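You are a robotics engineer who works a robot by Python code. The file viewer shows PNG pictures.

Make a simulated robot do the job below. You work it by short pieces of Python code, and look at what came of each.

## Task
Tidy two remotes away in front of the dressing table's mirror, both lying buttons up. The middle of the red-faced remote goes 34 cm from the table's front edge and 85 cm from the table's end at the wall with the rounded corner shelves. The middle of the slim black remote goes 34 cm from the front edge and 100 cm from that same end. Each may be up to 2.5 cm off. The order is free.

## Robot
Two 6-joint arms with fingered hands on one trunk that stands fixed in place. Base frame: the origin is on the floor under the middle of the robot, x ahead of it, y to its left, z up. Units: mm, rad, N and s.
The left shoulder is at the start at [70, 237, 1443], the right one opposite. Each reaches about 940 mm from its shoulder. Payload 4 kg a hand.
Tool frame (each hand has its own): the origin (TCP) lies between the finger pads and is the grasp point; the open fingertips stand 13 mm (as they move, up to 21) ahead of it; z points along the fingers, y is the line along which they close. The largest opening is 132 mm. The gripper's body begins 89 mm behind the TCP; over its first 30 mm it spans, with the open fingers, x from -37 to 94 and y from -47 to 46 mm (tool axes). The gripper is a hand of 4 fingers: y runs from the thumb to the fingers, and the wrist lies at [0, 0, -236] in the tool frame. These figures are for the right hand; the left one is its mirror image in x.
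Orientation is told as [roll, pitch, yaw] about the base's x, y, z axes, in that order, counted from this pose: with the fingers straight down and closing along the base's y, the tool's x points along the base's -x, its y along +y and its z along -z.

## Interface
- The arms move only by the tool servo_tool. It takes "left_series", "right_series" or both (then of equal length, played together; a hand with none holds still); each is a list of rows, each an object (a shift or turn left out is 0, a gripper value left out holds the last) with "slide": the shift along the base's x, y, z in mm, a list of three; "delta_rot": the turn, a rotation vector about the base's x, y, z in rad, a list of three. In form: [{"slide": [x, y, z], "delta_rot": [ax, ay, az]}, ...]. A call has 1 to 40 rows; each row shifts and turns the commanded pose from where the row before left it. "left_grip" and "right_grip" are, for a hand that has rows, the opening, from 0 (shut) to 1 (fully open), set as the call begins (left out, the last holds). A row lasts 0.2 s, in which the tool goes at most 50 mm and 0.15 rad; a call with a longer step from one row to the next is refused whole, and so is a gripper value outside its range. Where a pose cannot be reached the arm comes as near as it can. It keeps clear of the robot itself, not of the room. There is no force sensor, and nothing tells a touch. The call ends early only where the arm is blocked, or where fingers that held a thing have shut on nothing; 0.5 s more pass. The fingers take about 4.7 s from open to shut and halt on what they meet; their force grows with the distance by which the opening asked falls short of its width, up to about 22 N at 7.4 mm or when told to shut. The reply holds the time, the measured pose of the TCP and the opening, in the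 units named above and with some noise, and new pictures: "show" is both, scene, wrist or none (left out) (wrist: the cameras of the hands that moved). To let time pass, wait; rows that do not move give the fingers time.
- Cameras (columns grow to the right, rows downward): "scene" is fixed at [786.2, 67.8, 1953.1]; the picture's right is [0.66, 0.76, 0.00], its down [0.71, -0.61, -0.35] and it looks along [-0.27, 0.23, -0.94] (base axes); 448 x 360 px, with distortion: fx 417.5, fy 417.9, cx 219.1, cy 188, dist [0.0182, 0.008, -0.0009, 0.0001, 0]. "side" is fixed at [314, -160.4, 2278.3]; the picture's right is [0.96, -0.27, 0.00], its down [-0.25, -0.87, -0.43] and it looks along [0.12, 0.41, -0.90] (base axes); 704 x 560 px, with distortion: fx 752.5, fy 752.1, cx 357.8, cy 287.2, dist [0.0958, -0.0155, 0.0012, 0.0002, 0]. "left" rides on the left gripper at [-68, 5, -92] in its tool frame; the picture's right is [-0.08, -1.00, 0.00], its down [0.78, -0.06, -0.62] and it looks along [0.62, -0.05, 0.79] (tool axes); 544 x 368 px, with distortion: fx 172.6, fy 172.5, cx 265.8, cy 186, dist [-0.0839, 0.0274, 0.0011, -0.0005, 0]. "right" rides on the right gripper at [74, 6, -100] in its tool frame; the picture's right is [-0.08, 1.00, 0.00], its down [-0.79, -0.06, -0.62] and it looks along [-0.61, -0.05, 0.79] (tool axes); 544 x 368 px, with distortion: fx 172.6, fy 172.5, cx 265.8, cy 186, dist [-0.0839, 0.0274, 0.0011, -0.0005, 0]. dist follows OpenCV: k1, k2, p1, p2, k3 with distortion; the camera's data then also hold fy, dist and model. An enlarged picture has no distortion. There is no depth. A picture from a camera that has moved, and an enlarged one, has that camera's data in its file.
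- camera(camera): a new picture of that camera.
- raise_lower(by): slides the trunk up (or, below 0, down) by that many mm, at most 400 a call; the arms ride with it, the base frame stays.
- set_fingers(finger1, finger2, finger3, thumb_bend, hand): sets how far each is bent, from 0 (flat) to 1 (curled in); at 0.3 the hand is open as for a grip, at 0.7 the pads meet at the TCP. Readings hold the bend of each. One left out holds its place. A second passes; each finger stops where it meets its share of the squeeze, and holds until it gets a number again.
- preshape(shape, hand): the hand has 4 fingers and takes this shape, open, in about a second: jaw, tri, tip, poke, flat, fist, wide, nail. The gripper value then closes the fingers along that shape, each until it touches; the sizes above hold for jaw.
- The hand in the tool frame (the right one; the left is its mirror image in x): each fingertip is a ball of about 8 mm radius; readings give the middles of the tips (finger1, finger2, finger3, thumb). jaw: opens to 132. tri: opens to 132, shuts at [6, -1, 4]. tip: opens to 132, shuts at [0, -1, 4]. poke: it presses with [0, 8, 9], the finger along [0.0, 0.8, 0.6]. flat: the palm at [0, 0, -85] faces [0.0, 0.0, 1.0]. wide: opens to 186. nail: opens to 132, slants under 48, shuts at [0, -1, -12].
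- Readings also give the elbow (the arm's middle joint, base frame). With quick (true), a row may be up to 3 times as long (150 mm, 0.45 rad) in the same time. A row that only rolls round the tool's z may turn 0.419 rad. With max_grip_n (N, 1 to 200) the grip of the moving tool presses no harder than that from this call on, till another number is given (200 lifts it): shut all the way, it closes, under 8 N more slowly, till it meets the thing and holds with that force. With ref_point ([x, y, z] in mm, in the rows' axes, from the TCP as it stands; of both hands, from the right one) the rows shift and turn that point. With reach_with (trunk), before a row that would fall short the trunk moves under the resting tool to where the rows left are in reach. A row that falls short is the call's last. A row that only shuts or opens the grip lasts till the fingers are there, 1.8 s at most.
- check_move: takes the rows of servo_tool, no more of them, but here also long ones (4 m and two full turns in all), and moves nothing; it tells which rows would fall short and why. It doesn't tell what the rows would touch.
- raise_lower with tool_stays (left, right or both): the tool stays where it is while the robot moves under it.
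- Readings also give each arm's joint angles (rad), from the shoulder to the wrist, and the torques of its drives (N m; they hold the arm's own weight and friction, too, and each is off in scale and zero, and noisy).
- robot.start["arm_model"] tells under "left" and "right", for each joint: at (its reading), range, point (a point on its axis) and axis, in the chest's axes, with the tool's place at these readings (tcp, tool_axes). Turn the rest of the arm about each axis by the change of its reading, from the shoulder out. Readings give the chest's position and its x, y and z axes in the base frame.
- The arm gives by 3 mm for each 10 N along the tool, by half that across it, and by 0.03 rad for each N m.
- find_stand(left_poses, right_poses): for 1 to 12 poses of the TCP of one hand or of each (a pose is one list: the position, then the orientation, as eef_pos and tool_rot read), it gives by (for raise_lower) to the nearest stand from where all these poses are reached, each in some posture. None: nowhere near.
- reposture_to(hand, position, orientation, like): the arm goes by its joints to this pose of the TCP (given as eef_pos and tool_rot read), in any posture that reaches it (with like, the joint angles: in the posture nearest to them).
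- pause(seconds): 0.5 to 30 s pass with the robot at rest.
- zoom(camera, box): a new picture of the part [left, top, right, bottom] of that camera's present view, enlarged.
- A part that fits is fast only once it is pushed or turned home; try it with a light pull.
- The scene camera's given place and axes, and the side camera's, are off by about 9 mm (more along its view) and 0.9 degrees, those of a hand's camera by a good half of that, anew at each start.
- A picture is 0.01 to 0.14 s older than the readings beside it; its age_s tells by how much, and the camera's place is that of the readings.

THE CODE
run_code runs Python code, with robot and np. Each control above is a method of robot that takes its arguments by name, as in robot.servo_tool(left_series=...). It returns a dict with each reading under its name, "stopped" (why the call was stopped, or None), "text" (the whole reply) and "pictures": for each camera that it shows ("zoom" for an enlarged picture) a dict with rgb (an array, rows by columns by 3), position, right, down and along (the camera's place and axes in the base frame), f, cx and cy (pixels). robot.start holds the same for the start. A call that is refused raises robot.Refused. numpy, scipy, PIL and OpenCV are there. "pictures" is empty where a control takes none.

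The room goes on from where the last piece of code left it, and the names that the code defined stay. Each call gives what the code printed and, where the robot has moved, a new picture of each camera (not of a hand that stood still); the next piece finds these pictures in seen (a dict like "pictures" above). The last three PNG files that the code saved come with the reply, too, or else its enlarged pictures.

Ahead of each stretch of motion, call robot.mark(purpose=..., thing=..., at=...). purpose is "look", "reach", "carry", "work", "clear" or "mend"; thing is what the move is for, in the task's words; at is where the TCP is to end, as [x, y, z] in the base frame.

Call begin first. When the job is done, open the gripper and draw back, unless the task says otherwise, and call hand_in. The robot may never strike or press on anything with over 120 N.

Request:
begin()

```text
The code runs in /workdir/runs/start0.
clock: 0.0
left_eef_pos: [357.3, 465.8, 1008.9]
left_tool_rot: [0.0, -0.001, 0.001]
left_opening: 131.5
left_shape: jaw
left_bend: [0.3, 0.3, 0.3, 0.3]
left_fingertips: [[-22.9, 73.8, 5.1], [0.6, 73.7, 5.3], [22.2, 73.8, 5.4], [0.4, -76.6, 3.9]]
left_joint angles: [-0.564, 1.511, 0.0, 2.047, 1.241, -1.103, 2.108]
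left_joint torques: [5.41, 13.61, -1.48, 2.3, 0.08, 0.02, 0.14]
left_elbow: [84.9, 592.4, 1407.7]
right_eef_pos: [699.0, -236.5, 1110.7]
right_tool_rot: [0.001, -0.001, 0.0]
right_opening: 131.6
right_shape: jaw
right_bend: [0.3, 0.3, 0.3, 0.3]
right_fingertips: [[23.8, 74.6, 4.8], [-0.8, 73.9, 4.2], [-22.6, 73.9, 5.2], [0.6, -75.4, 4.8]]
right_joint angles: [0.904, 0.0, 0.0, 1.058, 0.0, -1.963, -1.571]
right_joint torques: [24.79, -0.73, 0.83, 8.63, 0.17, 0.12, 0.02]
right_elbow: [370.6, -237.2, 1248.0]
trunk travel left (down, up): [-926.0, 14.0]
chest position: [-0.2, 0.6, 1443.5]
chest axes: [[1.0, 0.0, -0.0003], [0.0, 1.0, -0.0001], [0.0003, 0.0001, 1.0]]
at 0 s; pictures: scene, right, left, side
```

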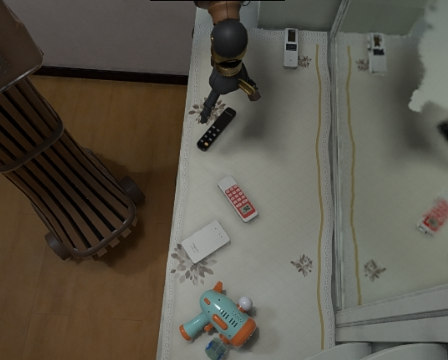

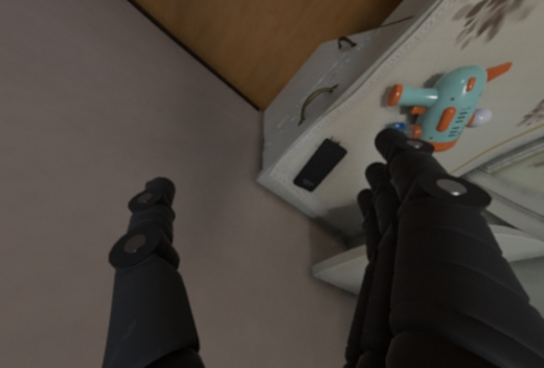

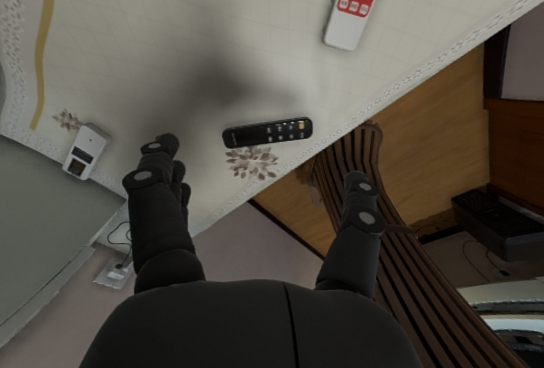

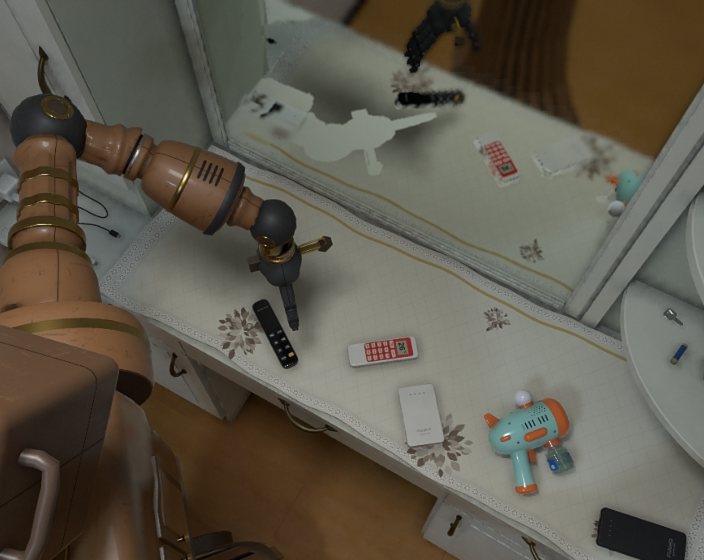

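```python
from PIL import Image
import cv2, json
S=robot.start
print(S.keys())
for k,p in S['pictures'].items():
    print(k,{a:(b if a!='rgb' else b.shape) for a,b in p.items()})
    Image.fromarray(p['rgb']).resize((p['rgb'].shape[1]*2,p['rgb'].shape[0]*2),Image.LANCZOS).save(f's_{k}.png')
print(S['arm_model'])
```

```text
dict_keys(['stopped', 'text', 'clock', 'left_eef_pos', 'left_tool_rot', 'left_opening', 'left_shape', 'left_bend', 'left_fingertips', 'left_joint angles', 'left_joint torques', 'left_elbow', 'right_eef_pos', 'right_tool_rot', 'right_opening', 'right_shape', 'right_bend', 'right_fingertips', 'right_joint angles', 'right_joint torques', 'right_elbow', 'trunk travel left (down, up)', 'chest position', 'chest axes', 'pictures', 'arm_model'])
scene {'position': array([ 786.2,   67.8, 1953.1]), 'right': array([0.6554, 0.7553, 0.    ]), 'down': array([ 0.7072, -0.6137, -0.3511]), 'along': array([-0.2652,  0.2301, -0.9363]), 'f': 417.5, 'cx': 219.1, 'cy': 188.0, 'fy': 417.9, 'dist': array([ 0.0182,  0.008 , -0.0009,  0.0001,  0.    ]), 'model': 'radial', 'age_s': 0.09, 'rgb': (360, 448, 3)}
right {'position': array([ 625.3, -231.2, 1211.8]), 'right': array([ 7.75e-02,  9.97e-01, -8.00e-04]), 'down': array([ 0.7852, -0.0606,  0.6163]), 'along': array([ 0.6143, -0.0484, -0.7876]), 'f': 172.6, 'cx': 265.8, 'cy': 186.0, 'fy': 172.5, 'dist': array([-0.0839,  0.0274,  0.0011, -0.0005,  0.    ]), 'model': 'radial', 'age_s': 0.075, 'rgb': (368, 544, 3)}
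left {'position': array([ 425.5,  471. , 1100.8]), 'right': array([ 7.72e-02, -9.97e-01,  1.00e-04]), 'down': array([-0.7849, -0.0607,  0.6165]), 'along': array([-0.6148, -0.0477, -0.7873]), 'f': 172.6, 'cx': 265.8, 'cy': 186.0, 'fy': 172.5, 'dist': array([-0.0839,  0.0274,  0.0011, -0.0005,  0.    ]), 'model': 'radial', 'age_s': 0.077, 'rgb': (368, 544, 3)}
side {'position': array([ 314. , -160.4, 2278.3]), 'right': array([ 0.9617, -0.2741,  0.    ]), 'down': array([-0.2474, -0.868 , -0.4305]), 'along': array([ 0.118 ,  0.414 , -0.9026]), 'f': 752.5, 'cx': 357.8, 'cy': 287.2, 'fy': 752.1, 'dist': array([ 0.0958, -0.0155,  0.0012,  0.0002,  0.    ]), 'model': 'radial', 'age_s': 0.098, 'rgb': (560, 704, 3)}
{'left': {'at': [-0.56357, 1.51111, 0.0, 2.04727, 1.24023, -1.10235, 2.10906], 'range': [[-1.15192, 2.96706], [-0.40143, 2.56563], [0.0, 0.0], [0.03491, 2.51327], [-2.86234, 2.86234], [-2.00713, 2.00713], [-3.00197, 3.00197]], 'point': [[69.5, 163.6, 0.3], [69.5, 236.5, 0.3], [66.1, 343.9, -5.1], [84.6, 594.3, -34.4], [179.5, 572.0, -92.8], [357.4, 465.6, -197.7], [357.4, 465.6, -252.7]], 'axis': [[0.0, -1.0, -0.0001], [0.8455, 0.0001, -0.534], [0.0, 0.0, 0.0], [-0.5331, -0.0596, -0.844], [-0.7659, 0.4578, 0.4514], [-0.513, -0.8584, 0.0001], [-0.0001, 0.0002, 1.0]], 'slides': [False, False, False, False, False, False, False], 'tcp': [357.4, 465.6, -434.0], 'tool_axes': [[-1.0, 0.0004, -0.0001], [0.0004, 1.0, -0.0002], [0.0001, -0.0002, -1.0]]}, 'right': {'at': [0.90478, 0.0, 0.0, 1.05802, -0.00017, -1.9628, -1.57097], 'range': [[-1.15192, 2.96706], [-0.40143, 2.56563], [0.0, 0.0], [0.03491, 2.51327], [-2.86234, 2.86234], [-2.00713, 2.00713], [-3.00197, 3.00197]], 'point': [[69.5, -163.9, 0.3], [69.5, -236.9, 0.2], [154.1, -236.9, -66.2], [370.7, -236.8, -196.5], [483.7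, -236.8, -183.6], [698.3, -236.8, -94.8], [698.3, -236.8, -149.8]], 'axis': [[0.0, -1.0, -0.0001], [-0.6176, 0.0001, -0.7865], [0.0, 0.0, 0.0], [0.0001, -1.0, -0.0002], [0.924, 0.0, 0.3824], [0.0, -1.0, 0.0001], [0.0004, -0.0001, -1.0]], 'slides': [False, False, False, False, False, False, False], 'tcp': [698.4, -236.9, -331.1], 'tool_axes': [[-1.0, -0.0001, -0.0004], [-0.0001, 1.0, -0.0001], [0.0004, -0.0001, -1.0]]}}
at 0 s; pictures: s_right.png, s_left.png, s_side.png
```

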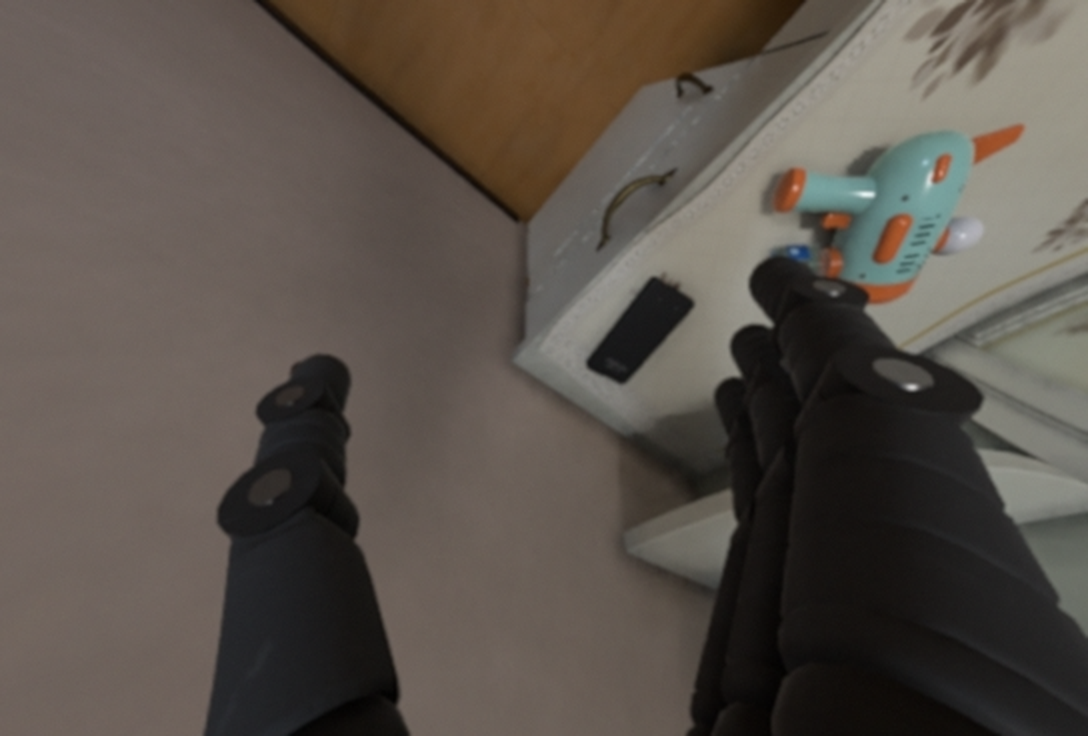

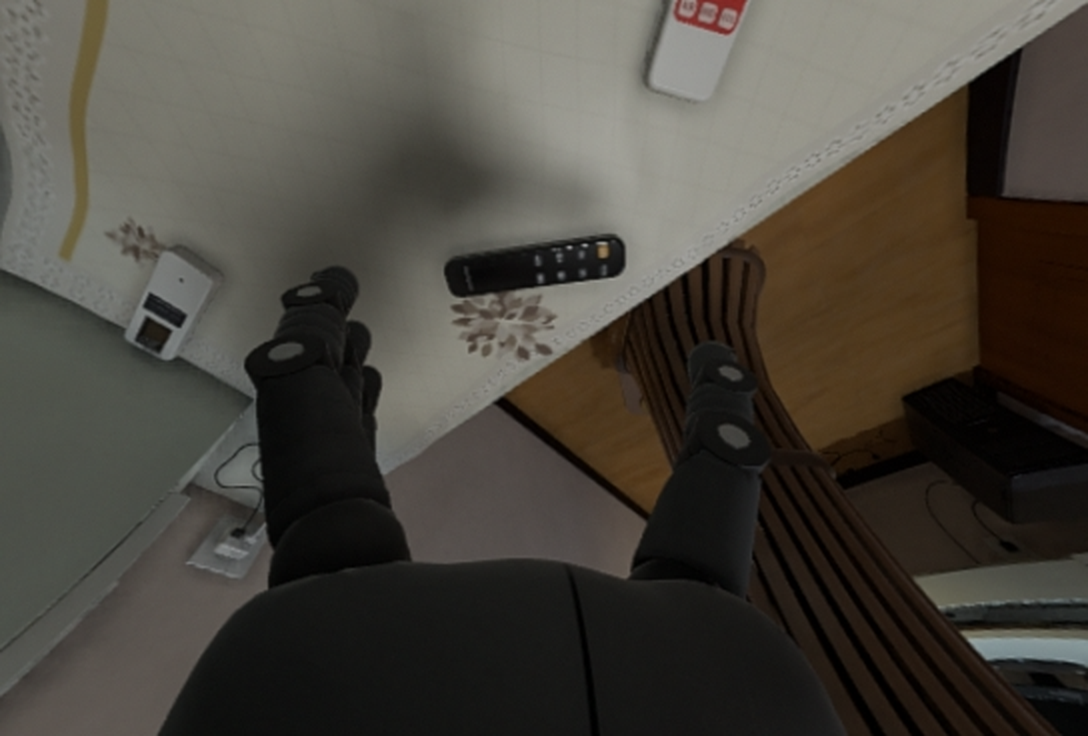

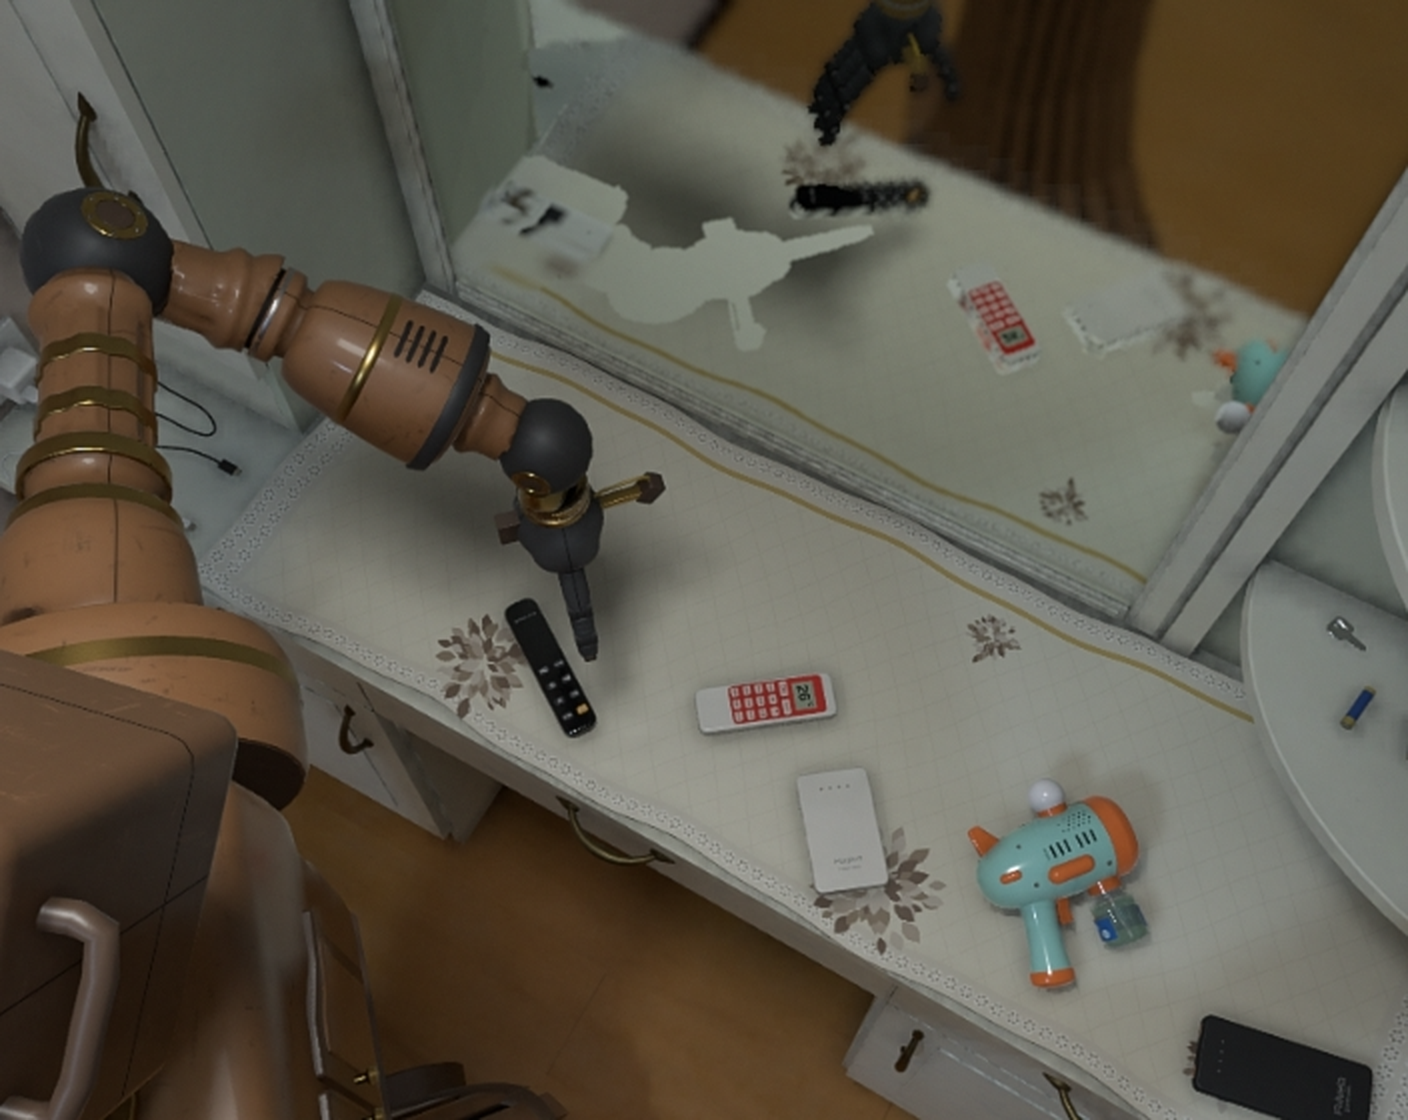

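```python
Z={}
def zm(name,cam,box):
    r=robot.zoom(camera=cam,box=box)
    p=r['pictures']['zoom']
    Z[name]=p
    print(name,{a:(b if a!='rgb' else b.shape) for a,b in p.items()})
    Image.fromarray(p['rgb']).save(f'z_{name}.png')
    return p
zm('sc1','scene',[150,90,300,240])
zm('sc2','scene',[150,210,300,360])
zm('sc3','scene',[170,0,350,140])
```

```text
sc1 {'position': array([ 786.2,   67.8, 1953.1]), 'right': array([0.6554, 0.7553, 0.    ]), 'down': array([ 0.7072, -0.6137, -0.3511]), 'along': array([-0.2652,  0.2301, -0.9363]), 'f': 999.9, 'cx': 209.7, 'cy': 233.9, 'age_s': 0.09, 'rgb': (358, 448, 3)}
sc2 {'position': array([ 786.2,   67.8, 1953.1]), 'right': array([0.6554, 0.7553, 0.    ]), 'down': array([ 0.7072, -0.6137, -0.3511]), 'along': array([-0.2652,  0.2301, -0.9363]), 'f': 1001.0, 'cx': 209.8, 'cy': -52.9, 'age_s': 0.09, 'rgb': (358, 448, 3)}
sc3 {'position': array([ 786.2,   67.8, 1953.1]), 'right': array([0.6554, 0.7553, 0.    ]), 'down': array([ 0.7072, -0.6137, -0.3511]), 'along': array([-0.2652,  0.2301, -0.9363]), 'f': 1041.1, 'cx': 122.4, 'cy': 465.6, 'age_s': 0.09, 'rgb': (358, 448, 3)}
at 0 s; pictures: z_sc1.png, z_sc2.png, z_sc3.png
```

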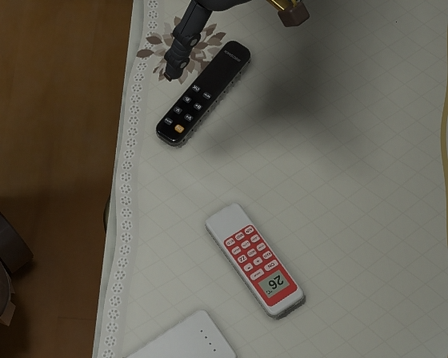

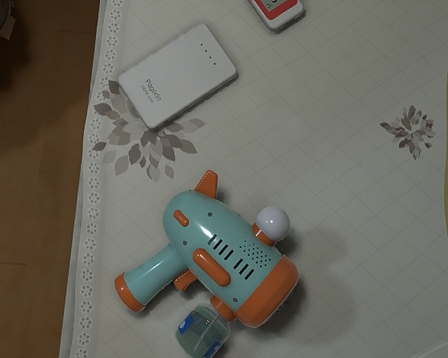

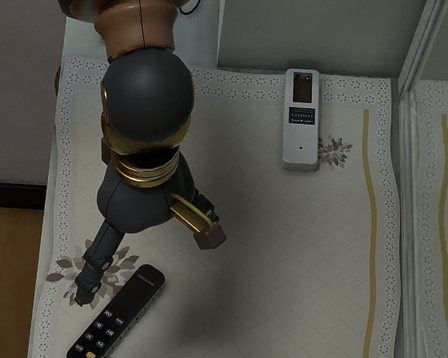

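```python
P=S['pictures']
def ray(p,u,v):
    K=np.array([[p['f'],0,p['cx']],[0,p.get('fy',p['f']),p['cy']],[0,0,1.]])
    d=p.get('dist',None)
    if d is None: x=(u-p['cx'])/p['f']; y=(v-p['cy'])/p['f']
    else:
        x,y=cv2.undistortPointsIter(np.array([[[u,v]]],float),K,np.array(d),None,None,(3,100,1e-10))[0,0]
    r=x*np.array(p['right'])+y*np.array(p['down'])+np.array(p['along'])
    return np.array(p['position'],float),r/np.linalg.norm(r)
def tri(rs):
    A=np.zeros((3,3));b=np.zeros(3)
    for o,d in rs:
        M=np.eye(3)-np.outer(d,d);A+=M;b+=M@o
    X=np.linalg.solve(A,b)
    return X,[round(float(np.linalg.norm(np.cross(X-o,d))),1) for o,d in rs]
def onz(p,u,v,z):
    o,d=ray(p,u,v);return o+d*(z-o[2])/d[2]
def proj(p,X):
    X=np.asarray(X,float)
    Q=(X-np.array(p['position']))@np.array([p['right'],p['down'],p['along']]).T
    x=Q[...,0]/Q[...,2];y=Q[...,1]/Q[...,2]
    d=p.get('dist',None)
    if d is not None:
        r2=x*x+y*y;k=1+d[0]*r2+d[1]*r2**2+d[4]*r2**3
        x,y=x*k+2*d[2]*x*y+d[3]*(r2+2*x*x),y*k+d[2]*(r2+2*y*y)+2*d[3]*x*y
    return np.stack([x*p['f']+p['cx'],y*p.get('fy',p['f'])+p['cy']],-1)
np.set_printoptions(precision=1,suppress=True)
h=lambda u,v:((u+.5)/2-.5,(v+.5)/2-.5)
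print('orange',tri([ray(Z['sc1'],179,128),ray(P['side'],*h(582,708)),ray(P['left'],*h(603,250))]))
print('flower small R',tri([ray(Z['sc2'],411,130),ray(P['side'],*h(993,636))]))
print('flower small L',tri([ray(Z['sc3'],333,152),ray(P['left'],*h(137,240))]))
print('flower big L',tri([ray(P['side'],*h(482,663)),ray(P['left'],*h(503,322))]))
print('ball',tri([ray(Z['sc2'],272,223),ray(P['side'],*h(1046,797)),ray(P['right'],*h(963,233))]))
zm('sd1','side',[200,280,376,420])
zm('sd2','side',[330,290,530,490])
zm('sd3','side',[528,420,704,560])
```

```text
orange (array([332.5, 406.3, 815.2]), [5.6, 4.3, 3.8])
flower small R (array([782.1, 385.4, 761.2]), [3.8, 3.8])
flower small L (array([280.7, 905.3, 724.9]), [5.3, 5.3])
flower big L (array([242.3, 489.5, 786.8]), [2.9, 2.9])
ball (array([746. , 177.3, 874.6]), [9.8, 10.9, 5.5])
sd1 {'position': array([ 314. , -160.4, 2278.3]), 'right': array([ 1. , -0.3,  0. ]), 'down': array([-0.2, -0.9, -0.4]), 'along': array([ 0.1,  0.4, -0.9]), 'f': 3021.0, 'cx': 630.8, 'cy': 30.2, 'age_s': 0.098, 'rgb': (563, 704, 3)}
sd2 {'position': array([ 314. , -160.4, 2278.3]), 'right': array([ 1. , -0.3,  0. ]), 'down': array([-0.2, -0.9, -0.4]), 'along': array([ 0.1,  0.4, -0.9]), 'f': 2134.2, 'cx': 148.3, 'cy': -7.9, 'age_s': 0.098, 'rgb': (563, 704, 3)}
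sd3 {'position': array([ 314. , -160.4, 2278.3]), 'right': array([ 1. , -0.3,  0. ]), 'down': array([-0.2, -0.9, -0.4]), 'along': array([ 0.1,  0.4, -0.9]), 'f': 3064.6, 'cx': -678.4, 'cy': -528.7, 'age_s': 0.098, 'rgb': (563, 704, 3)}
at 0 s; pictures: z_sd1.png, z_sd2.png, z_sd3.png
```

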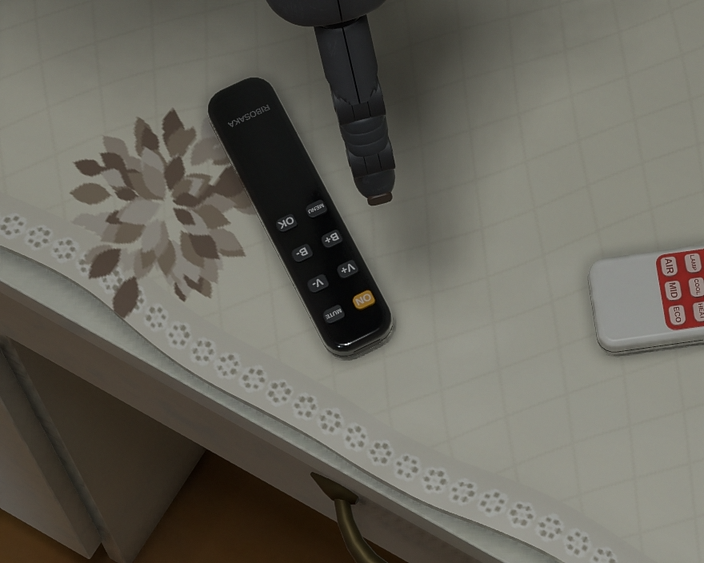

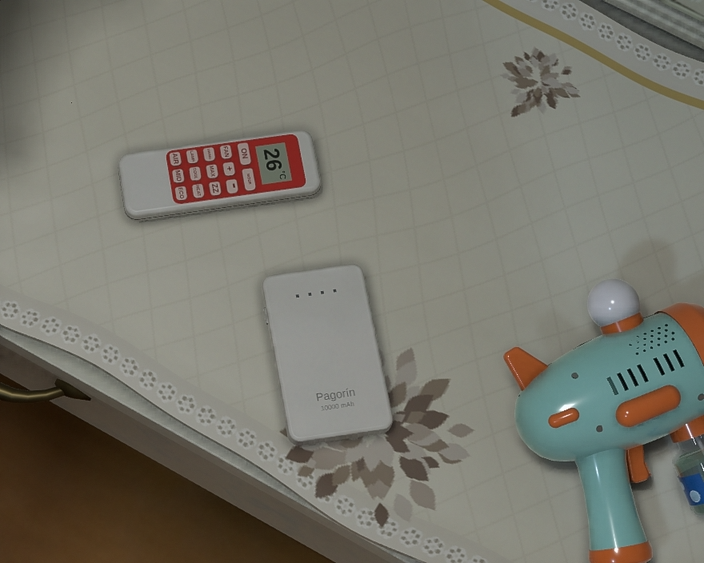

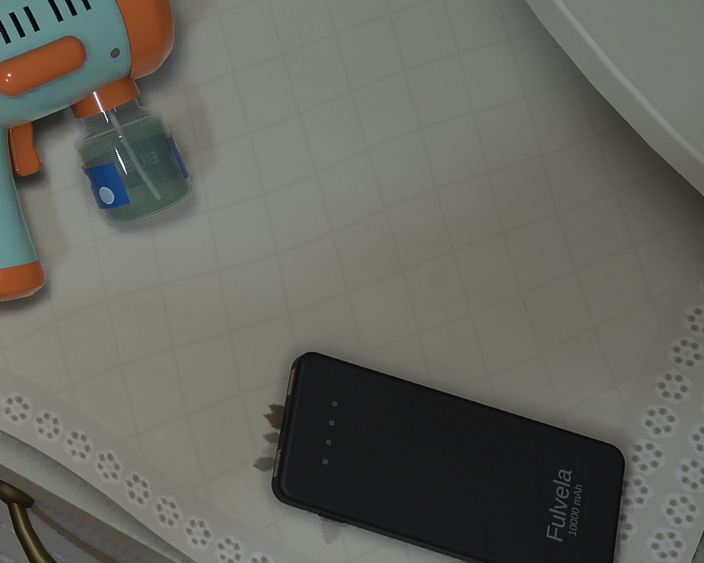

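```python
def zm(name,cam,box,show=True):
    r=robot.zoom(camera=cam,box=box)
    p=r['pictures']['zoom']; p['cam']=cam
    Z[name]=p
    print(name,p['rgb'].shape,p['f'],p['cx'],p['cy'],p['position'])
    if show: Image.fromarray(p['rgb']).resize((p['rgb'].shape[1]*2,p['rgb'].shape[0]*2),Image.LANCZOS).save(f'z_{name}.png')
    return p
for k in Z: Z[k]['cam']='scene' if k.startswith('sc') else 'side'
zm('r1','right',[245,120,365,230])
zm('r2','right',[365,0,544,150])
zm('l1','left',[205,100,335,190])
```

```text
r1 (371, 544, 3) 562.2 138.2 223.6 [ 625.3 -231.2 1211.8]
r2 (371, 544, 3) 394.2 -170.7 456.1 [ 625.3 -231.2 1211.8]
l1 (371, 544, 3) 688.3 254.0 355.3 [ 425.5  471.  1100.8]
at 0 s; pictures: z_r1.png, z_r2.png, z_l1.png
```

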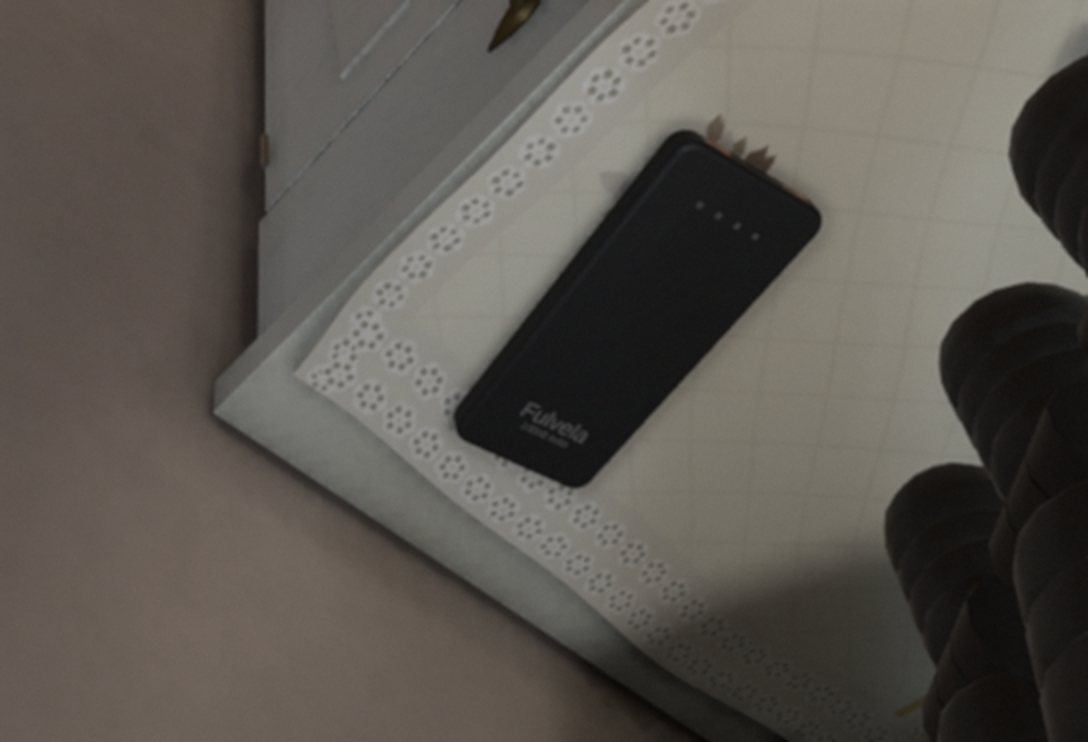

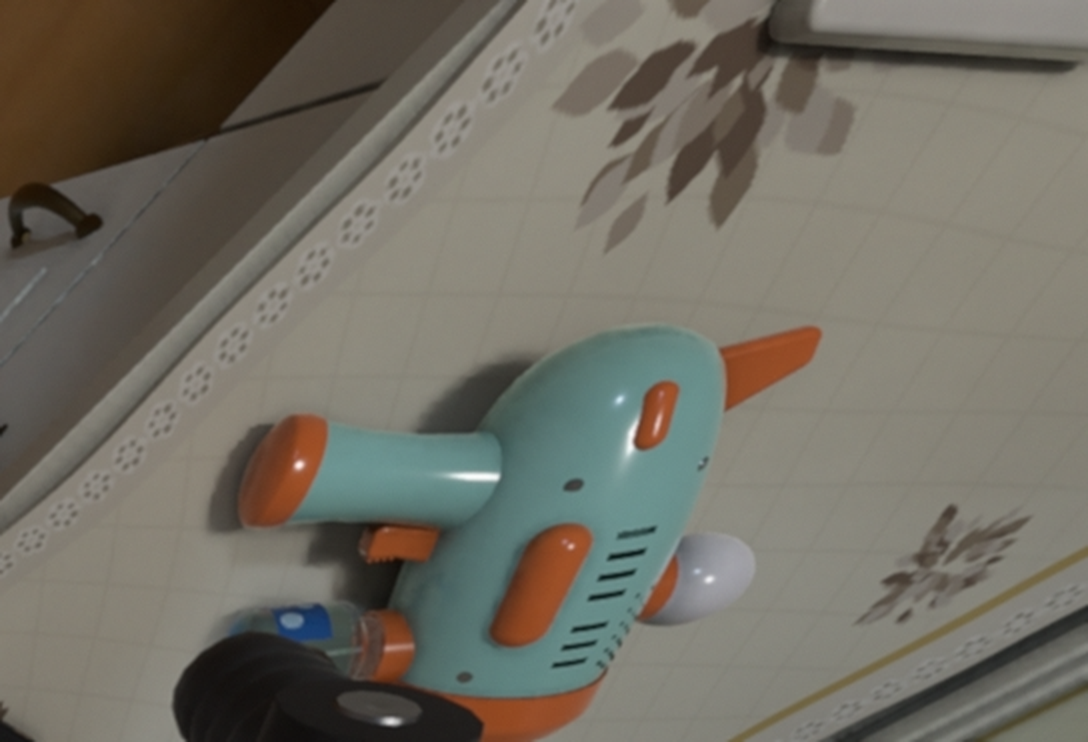

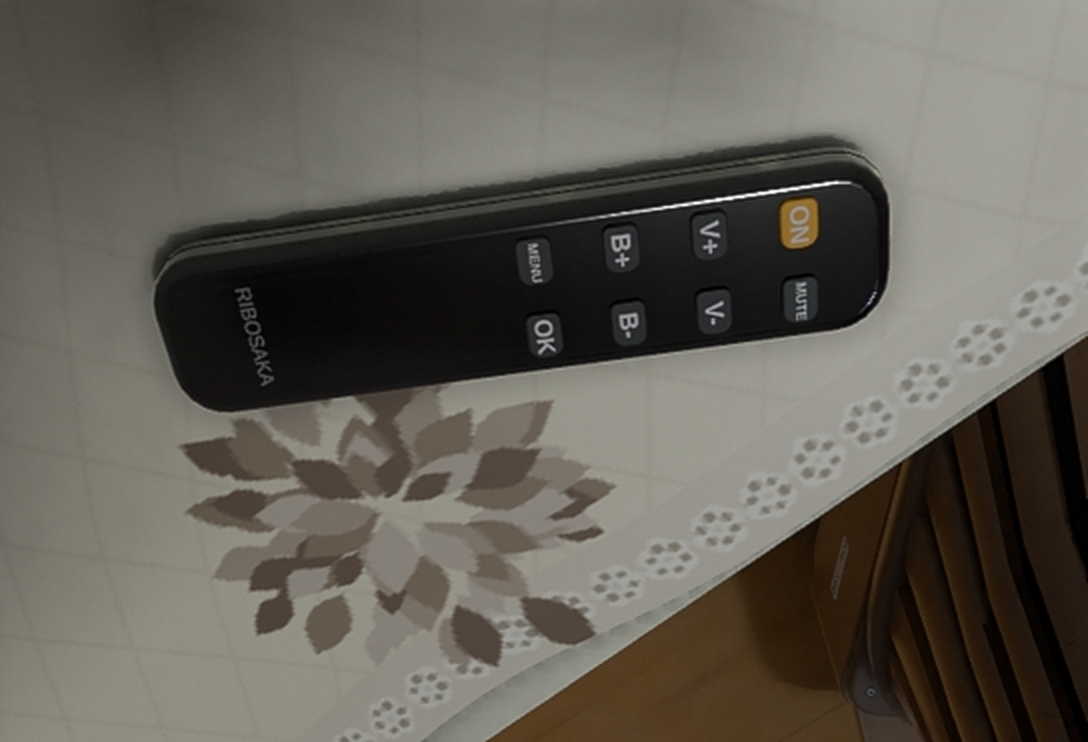

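```python
def tiles(cam,x0,y0,x1,y1,w,hh):
    out=[]
    nx=int(np.ceil((x1-x0-w)/(w*.85)))+1; ny=int(np.ceil((y1-y0-hh)/(hh*.85)))+1
    for x in np.linspace(x0,x1-w,nx):
        for y in np.linspace(y0,y1-hh,ny):
            p=robot.zoom(camera=cam,box=[int(x),int(y),int(x)+w,int(y)+hh])['pictures']['zoom'];out.append(p)
    return out
def stitch(ts,f):
    xs=[];ys=[]
    for p in ts:
        H,W=p['rgb'].shape[:2]
        xs+=[(0-p['cx'])/p['f'],(W-1-p['cx'])/p['f']];ys+=[(0-p['cy'])/p['f'],(H-1-p['cy'])/p['f']]
    cx=-min(xs)*f;cy=-min(ys)*f;W=int(max(xs)*f+cx)+1;H=int(max(ys)*f+cy)+1
    acc=np.zeros((H,W,3),np.float32);ws=np.zeros((H,W),np.float32)
    for p in ts:
        s=f/p['f'];M=np.array([[s,0,cx-s*p['cx']],[0,s,cy-s*p['cy']]])
        h_,w_=p['rgb'].shape[:2]
        wt=np.outer(np.minimum(np.arange(h_),np.arange(h_)[::-1]),np.minimum(np.arange(w_),np.arange(w_)[::-1])).astype(np.float32)
        ww=cv2.warpAffine(wt,M,(W,H));acc+=cv2.warpAffine(p['rgb'].astype(np.float32),M,(W,H),flags=cv2.INTER_CUBIC)*ww[...,None];ws+=ww
    q={k:np.array(ts[0][k]) for k in ('position','right','down','along')}
    q.update(f=f,cx=cx,cy=cy,rgb=np.clip(acc/np.maximum(ws,1e-6)[...,None],0,255).astype(np.uint8))
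    return q
import time
t=time.time()
B={}
B['side']=stitch(tiles('side',60,100,704,560,176,140),3000)
B['scene']=stitch(tiles('scene',140,0,380,360,90,72),2080)
B['left']=stitch(tiles('left',0,0,544,300,136,92),690)
B['right']=stitch(tiles('right',90,0,544,320,136,92),690)
print(time.time()-t,{k:v['rgb'].shape for k,v in B.items()})
# table frame guess
a=onz(P['side'],*h(300,645),790);b=onz(P['side'],*h(1140,1115),790);print(a,b)
c=onz(Z['r1'],*h(214,412),790);print(c)
eu=(a-b)/np.linalg.norm(a-b);ev=np.array([eu[1],-eu[0],0]);print(eu*100,ev*100)
O=c.copy()
def ortho(p,z,u0=-50,u1=1450,v0=-60,v1=560,s=1.0):
    # columns: u from u1 down to u0 ; rows: v from v1 down to v0
    uu,vv=np.meshgrid(u1-np.arange(int((u1-u0)*s))/s,v1-np.arange(int((v1-v0)*s))/s)
    X=O[None,None]*[1,1,0]+uu[...,None]*eu+vv[...,None]*ev+np.array([0,0,z])
    m=proj(p,X).astype(np.float32)
    m[((X-p['position'])@p['along'])<10]=-10
    return cv2.remap(p['rgb'],m[...,0],m[...,1],cv2.INTER_LINEAR)
Image.fromarray(np.vstack([ortho(B[k],790) for k in ('side','scene')])).save('o1.png')
Image.fromarray(np.vstack([ortho(B[k],790) for k in ('left','right')])).save('o2.png')
```

```text
25.568212032318115 {'side': (1824, 2536, 3), 'scene': (1784, 1193, 3), 'left': (1287, 2281, 3), 'right': (1370, 1923, 3)}
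[ 60.1 564.3 790. ] [ 732.7 -114.1  790. ]
[ 931.  -284.6  790. ]
[-70.4  71.   -0. ] [71.  70.4  0. ]
at 0 s; pictures: o1.png, o2.png
```

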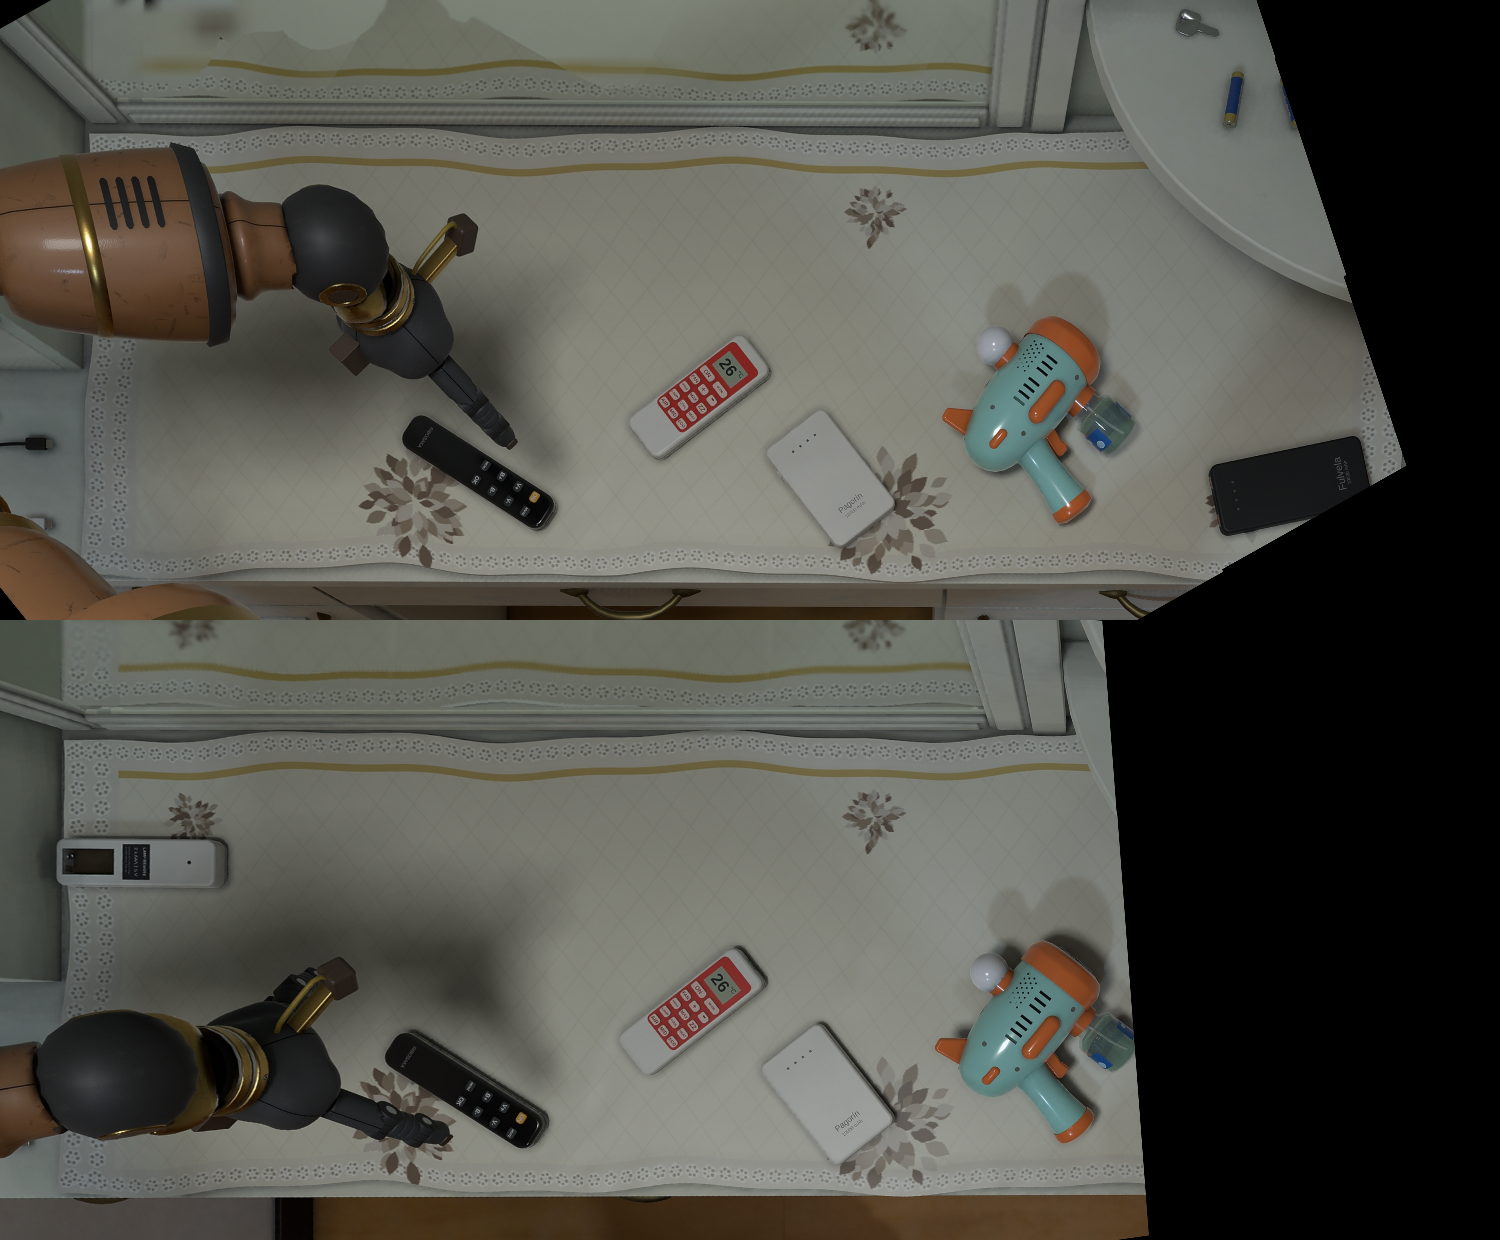

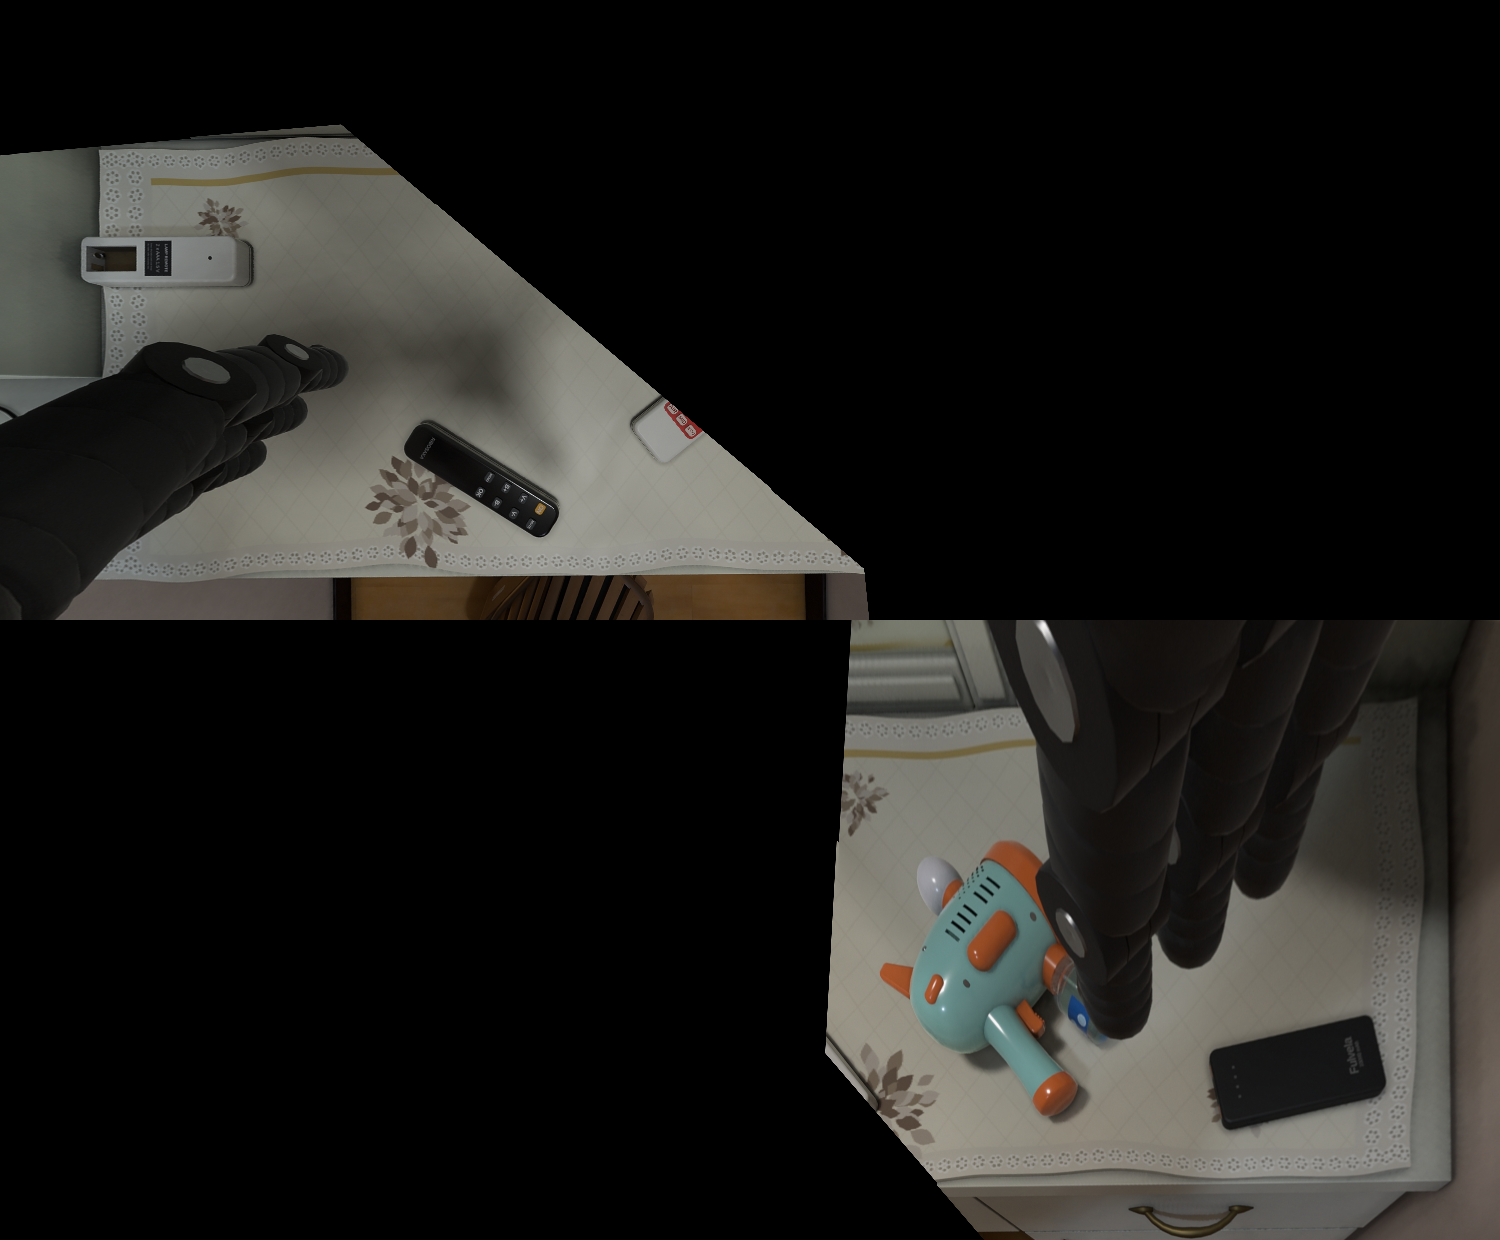

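```python
from scipy.spatial.transform import Rotation as Rot
from scipy.optimize import least_squares
def o2w(c,r,z=790,s=1.0,u1=1450,v1=560): return O*[1,1,0]+(u1-c/s)*eu+(v1-r/s)*ev+np.array([0,0,z])
man=[dict(side=(425,556),scene=(415,553),left=(431,557)),
dict(side=(870,247),scene=(867,233),right=(853,215)),
dict(side=(937,564),scene=(942,557),right=(934,523)),
dict(scene=(119,154),left=(151,182)),
dict(side=(90,134),scene=(65,121),left=(99,150)),
dict(side=(1208,522),right=(1210,500)),
dict(side=(885,446),scene=(884,437),right=(863,423)),
dict(side=(389,454),left=(393,456)),
]
obs=[{k:proj(B[k],o2w(*v)) for k,v in m.items()} for m in man]
cams=['side','scene','left','right']
def adj(p,x):
    q=dict(p);R=Rot.from_rotvec(x[3:6]).as_matrix()
    q['position']=p['position']+x[:3]
    for k in ('right','down','along'): q[k]=R@p[k]
    return q
def onzv(p,uv,z):
    uv=np.atleast_2d(uv);d=((uv[:,:1]-p['cx'])/p['f'])*p['right']+((uv[:,1:]-p['cy'])/p['f'])*p['down']+p['along']
    return p['position']+d*((z-p['position'][2])/d[:,2])[:,None]
sg={'side':(6,.009),'scene':(6,.009),'left':(3.2,.006),'right':(3.2,.006)}
def solve(obs,sig,extra=None,x0=None):
    prs={}
    for o in obs:
        ks=list(o)
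        for k in ks[1:]: prs.setdefault((ks[0],k),[]).append((o[ks[0]],o[k]))
    prs={k:np.array(v) for k,v in prs.items()}
    def res(x):
        C={k:adj(B[k],x[6*i:6*i+6]) for i,k in enumerate(cams)}
        r=[]
        for (a,b),v in prs.items():
            e=((onzv(C[a],v[:,0],x[24])-onzv(C[b],v[:,1],x[24]))[:,:2]/sig).ravel()
            r.append(np.sign(e)*np.sqrt(4*np.log1p(e*e/4)))
        for i,k in enumerate(cams): r+=[x[6*i:6*i+3]/sg[k][0],x[6*i+3:6*i+6]/sg[k][1]]
        if extra: r.append(extra(C,x))
        return np.concatenate(r)
    if x0 is None: x0=np.zeros(25);x0[24]=790
    s=least_squares(res,x0,x_scale=[1,1,1,.001,.001,.001]*4+[1])
    C={k:adj(B[k],s.x[6*i:6*i+6]) for i,k in enumerate(cams)}
    cov=np.linalg.inv(s.jac.T@s.jac)
    for i,k in enumerate(cams): print(k,s.x[6*i:6*i+3],np.round(np.degrees(s.x[6*i+3:6*i+6]),2).tolist())
    print('z',s.x[24],np.sqrt(cov[24,24]))
    for (a,b),v in prs.items(): print(a,b,len(v),np.median(np.linalg.norm(onzv(C[a],v[:,0],s.x[24])-onzv(C[b],v[:,1],s.x[24]),axis=1)))
    return C,s.x[24],s.x
C,ZT,xs=solve(obs,3)
def match(Ca,Cb,z,rad=7,s=2,hw=28,thr=.75):
    g=[]
    for p in (Ca,Cb):
        im=cv2.cvtColor(ortho(p,z,s=s),cv2.COLOR_RGB2GRAY).astype(np.float32)
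        g.append((cv2.GaussianBlur(im,(0,0),1.2)-cv2.GaussianBlur(im,(0,0),7),im))
    out=[];R=rad*s
    for r in range(135*s,int(580*s),20):
        for c in range(hw+R,1500*s-hw-R,30):
            T=g[0][0][r-hw:r+hw+1,c-hw:c+hw+1]
            if T.std()<1.5 or g[0][1][r-hw:r+hw+1,c-hw:c+hw+1].min()<35 or g[1][1][r-hw-R:r+hw+R+1,c-hw-R:c+hw+R+1].min()<35: continue
            gy,gx=np.gradient(T);w=np.linalg.eigvalsh(np.cov(gx.ravel(),gy.ravel()))
            if w[0]<.3*w[1]: continue
            m=cv2.matchTemplate(g[1][0][r-hw-R:r+hw+R+1,c-hw-R:c+hw+R+1],T,cv2.TM_CCOEFF_NORMED)
            j,i=np.unravel_index(m.argmax(),m.shape)
            if m[j,i]<thr or min(i,j)==0 or max(i,j)==2*R: continue
            di=.5*(m[j,i-1]-m[j,i+1])/(m[j,i-1]-2*m[j,i]+m[j,i+1]);dj=.5*(m[j-1,i]-m[j+1,i])/(m[j-1,i]-2*m[j,i]+m[j+1,i])
            out.append((c/s,r/s,(c+i+di-R)/s,(r+j+dj-R)/s))
    return np.array(out).reshape(-1,4)
def flat(c,r):
    if 610<c<790 and 320<r<470: return False
    if 750<c<905 and 390<r<550: return False
    if 955<c<1150 and 290<r<535: return False
    if c<270 and 215<r<295: return False
    if c<95: return False
    return True
for it in range(2):
    obs=[]
    for a,b in [('side','scene'),('side','left'),('side','right'),('scene','left'),('scene','right')]:
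        for m in match(C[a],C[b],ZT,rad=6 if it==0 else 4):
            if flat(m[0],m[1]): obs.append({a:proj(C[a],o2w(m[0],m[1],ZT)),b:proj(C[b],o2w(m[2],m[3],ZT))})
    C,ZT,xs=solve(obs,.7,x0=xs)
Image.fromarray(np.vstack([ortho(C[k],ZT) for k in ('side','scene')])).save('o1.png')
Image.fromarray(np.vstack([ortho(C[k],ZT) for k in ('left','right')])).save('o2.png')
```

```text
side [ 1.3 -1.8  5.9] [0.07, -0.29, 0.61]
scene [ -4.8   7.2 -11.3] [-0.45, -0.14, 0.27]
left [1.7 1.5 6.2] [0.63, 0.08, -0.3]
right [-0.7 -3.1 -4.7] [-0.58, 0.01, 0.03]
z 794.3956315396686 4.4911332416212195
side scene 5 1.8876035461434126
side left 3 1.8213699413156095
side right 4 5.626843176759376
scene left 1 5.337313606945635
side [-2.9 -1.3  5.6] [0.22, -0.44, 0.62]
scene [-14.1   7.1 -16.5] [-0.1, -0.42, 0.33]
left [ 2.3  1.3 16.8] [0.62, 0.03, -0.35]
right [  2.6  -2.9 -13.7] [0.7, 0.6, -0.04]
z 802.2614085758338 2.920717888846983
side scene 316 0.22551870732026863
side left 111 0.32917224923363964
side right 95 0.37414534862201687
scene left 128 0.222574113899634
scene right 71 0.47702100112885537
side [-2.2 -0.9  5.7] [0.18, -0.42, 0.63]
scene [-13.3   7.6 -16.5] [-0.16, -0.39, 0.35]
left [ 2.6  0.9 16.2] [0.58, 0.09, -0.33]
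right [  1.8  -2.8 -13.1] [0.57, 0.46, -0.03]
z 801.955489934626 2.908719940294448
side scene 317 0.2067289829637223
side left 128 0.3747601243475125
side right 105 0.4126325463957157
scene left 148 0.19590505743480016
scene right 77 0.5184158776248238
at 0 s; pictures: o1.png, o2.png
```

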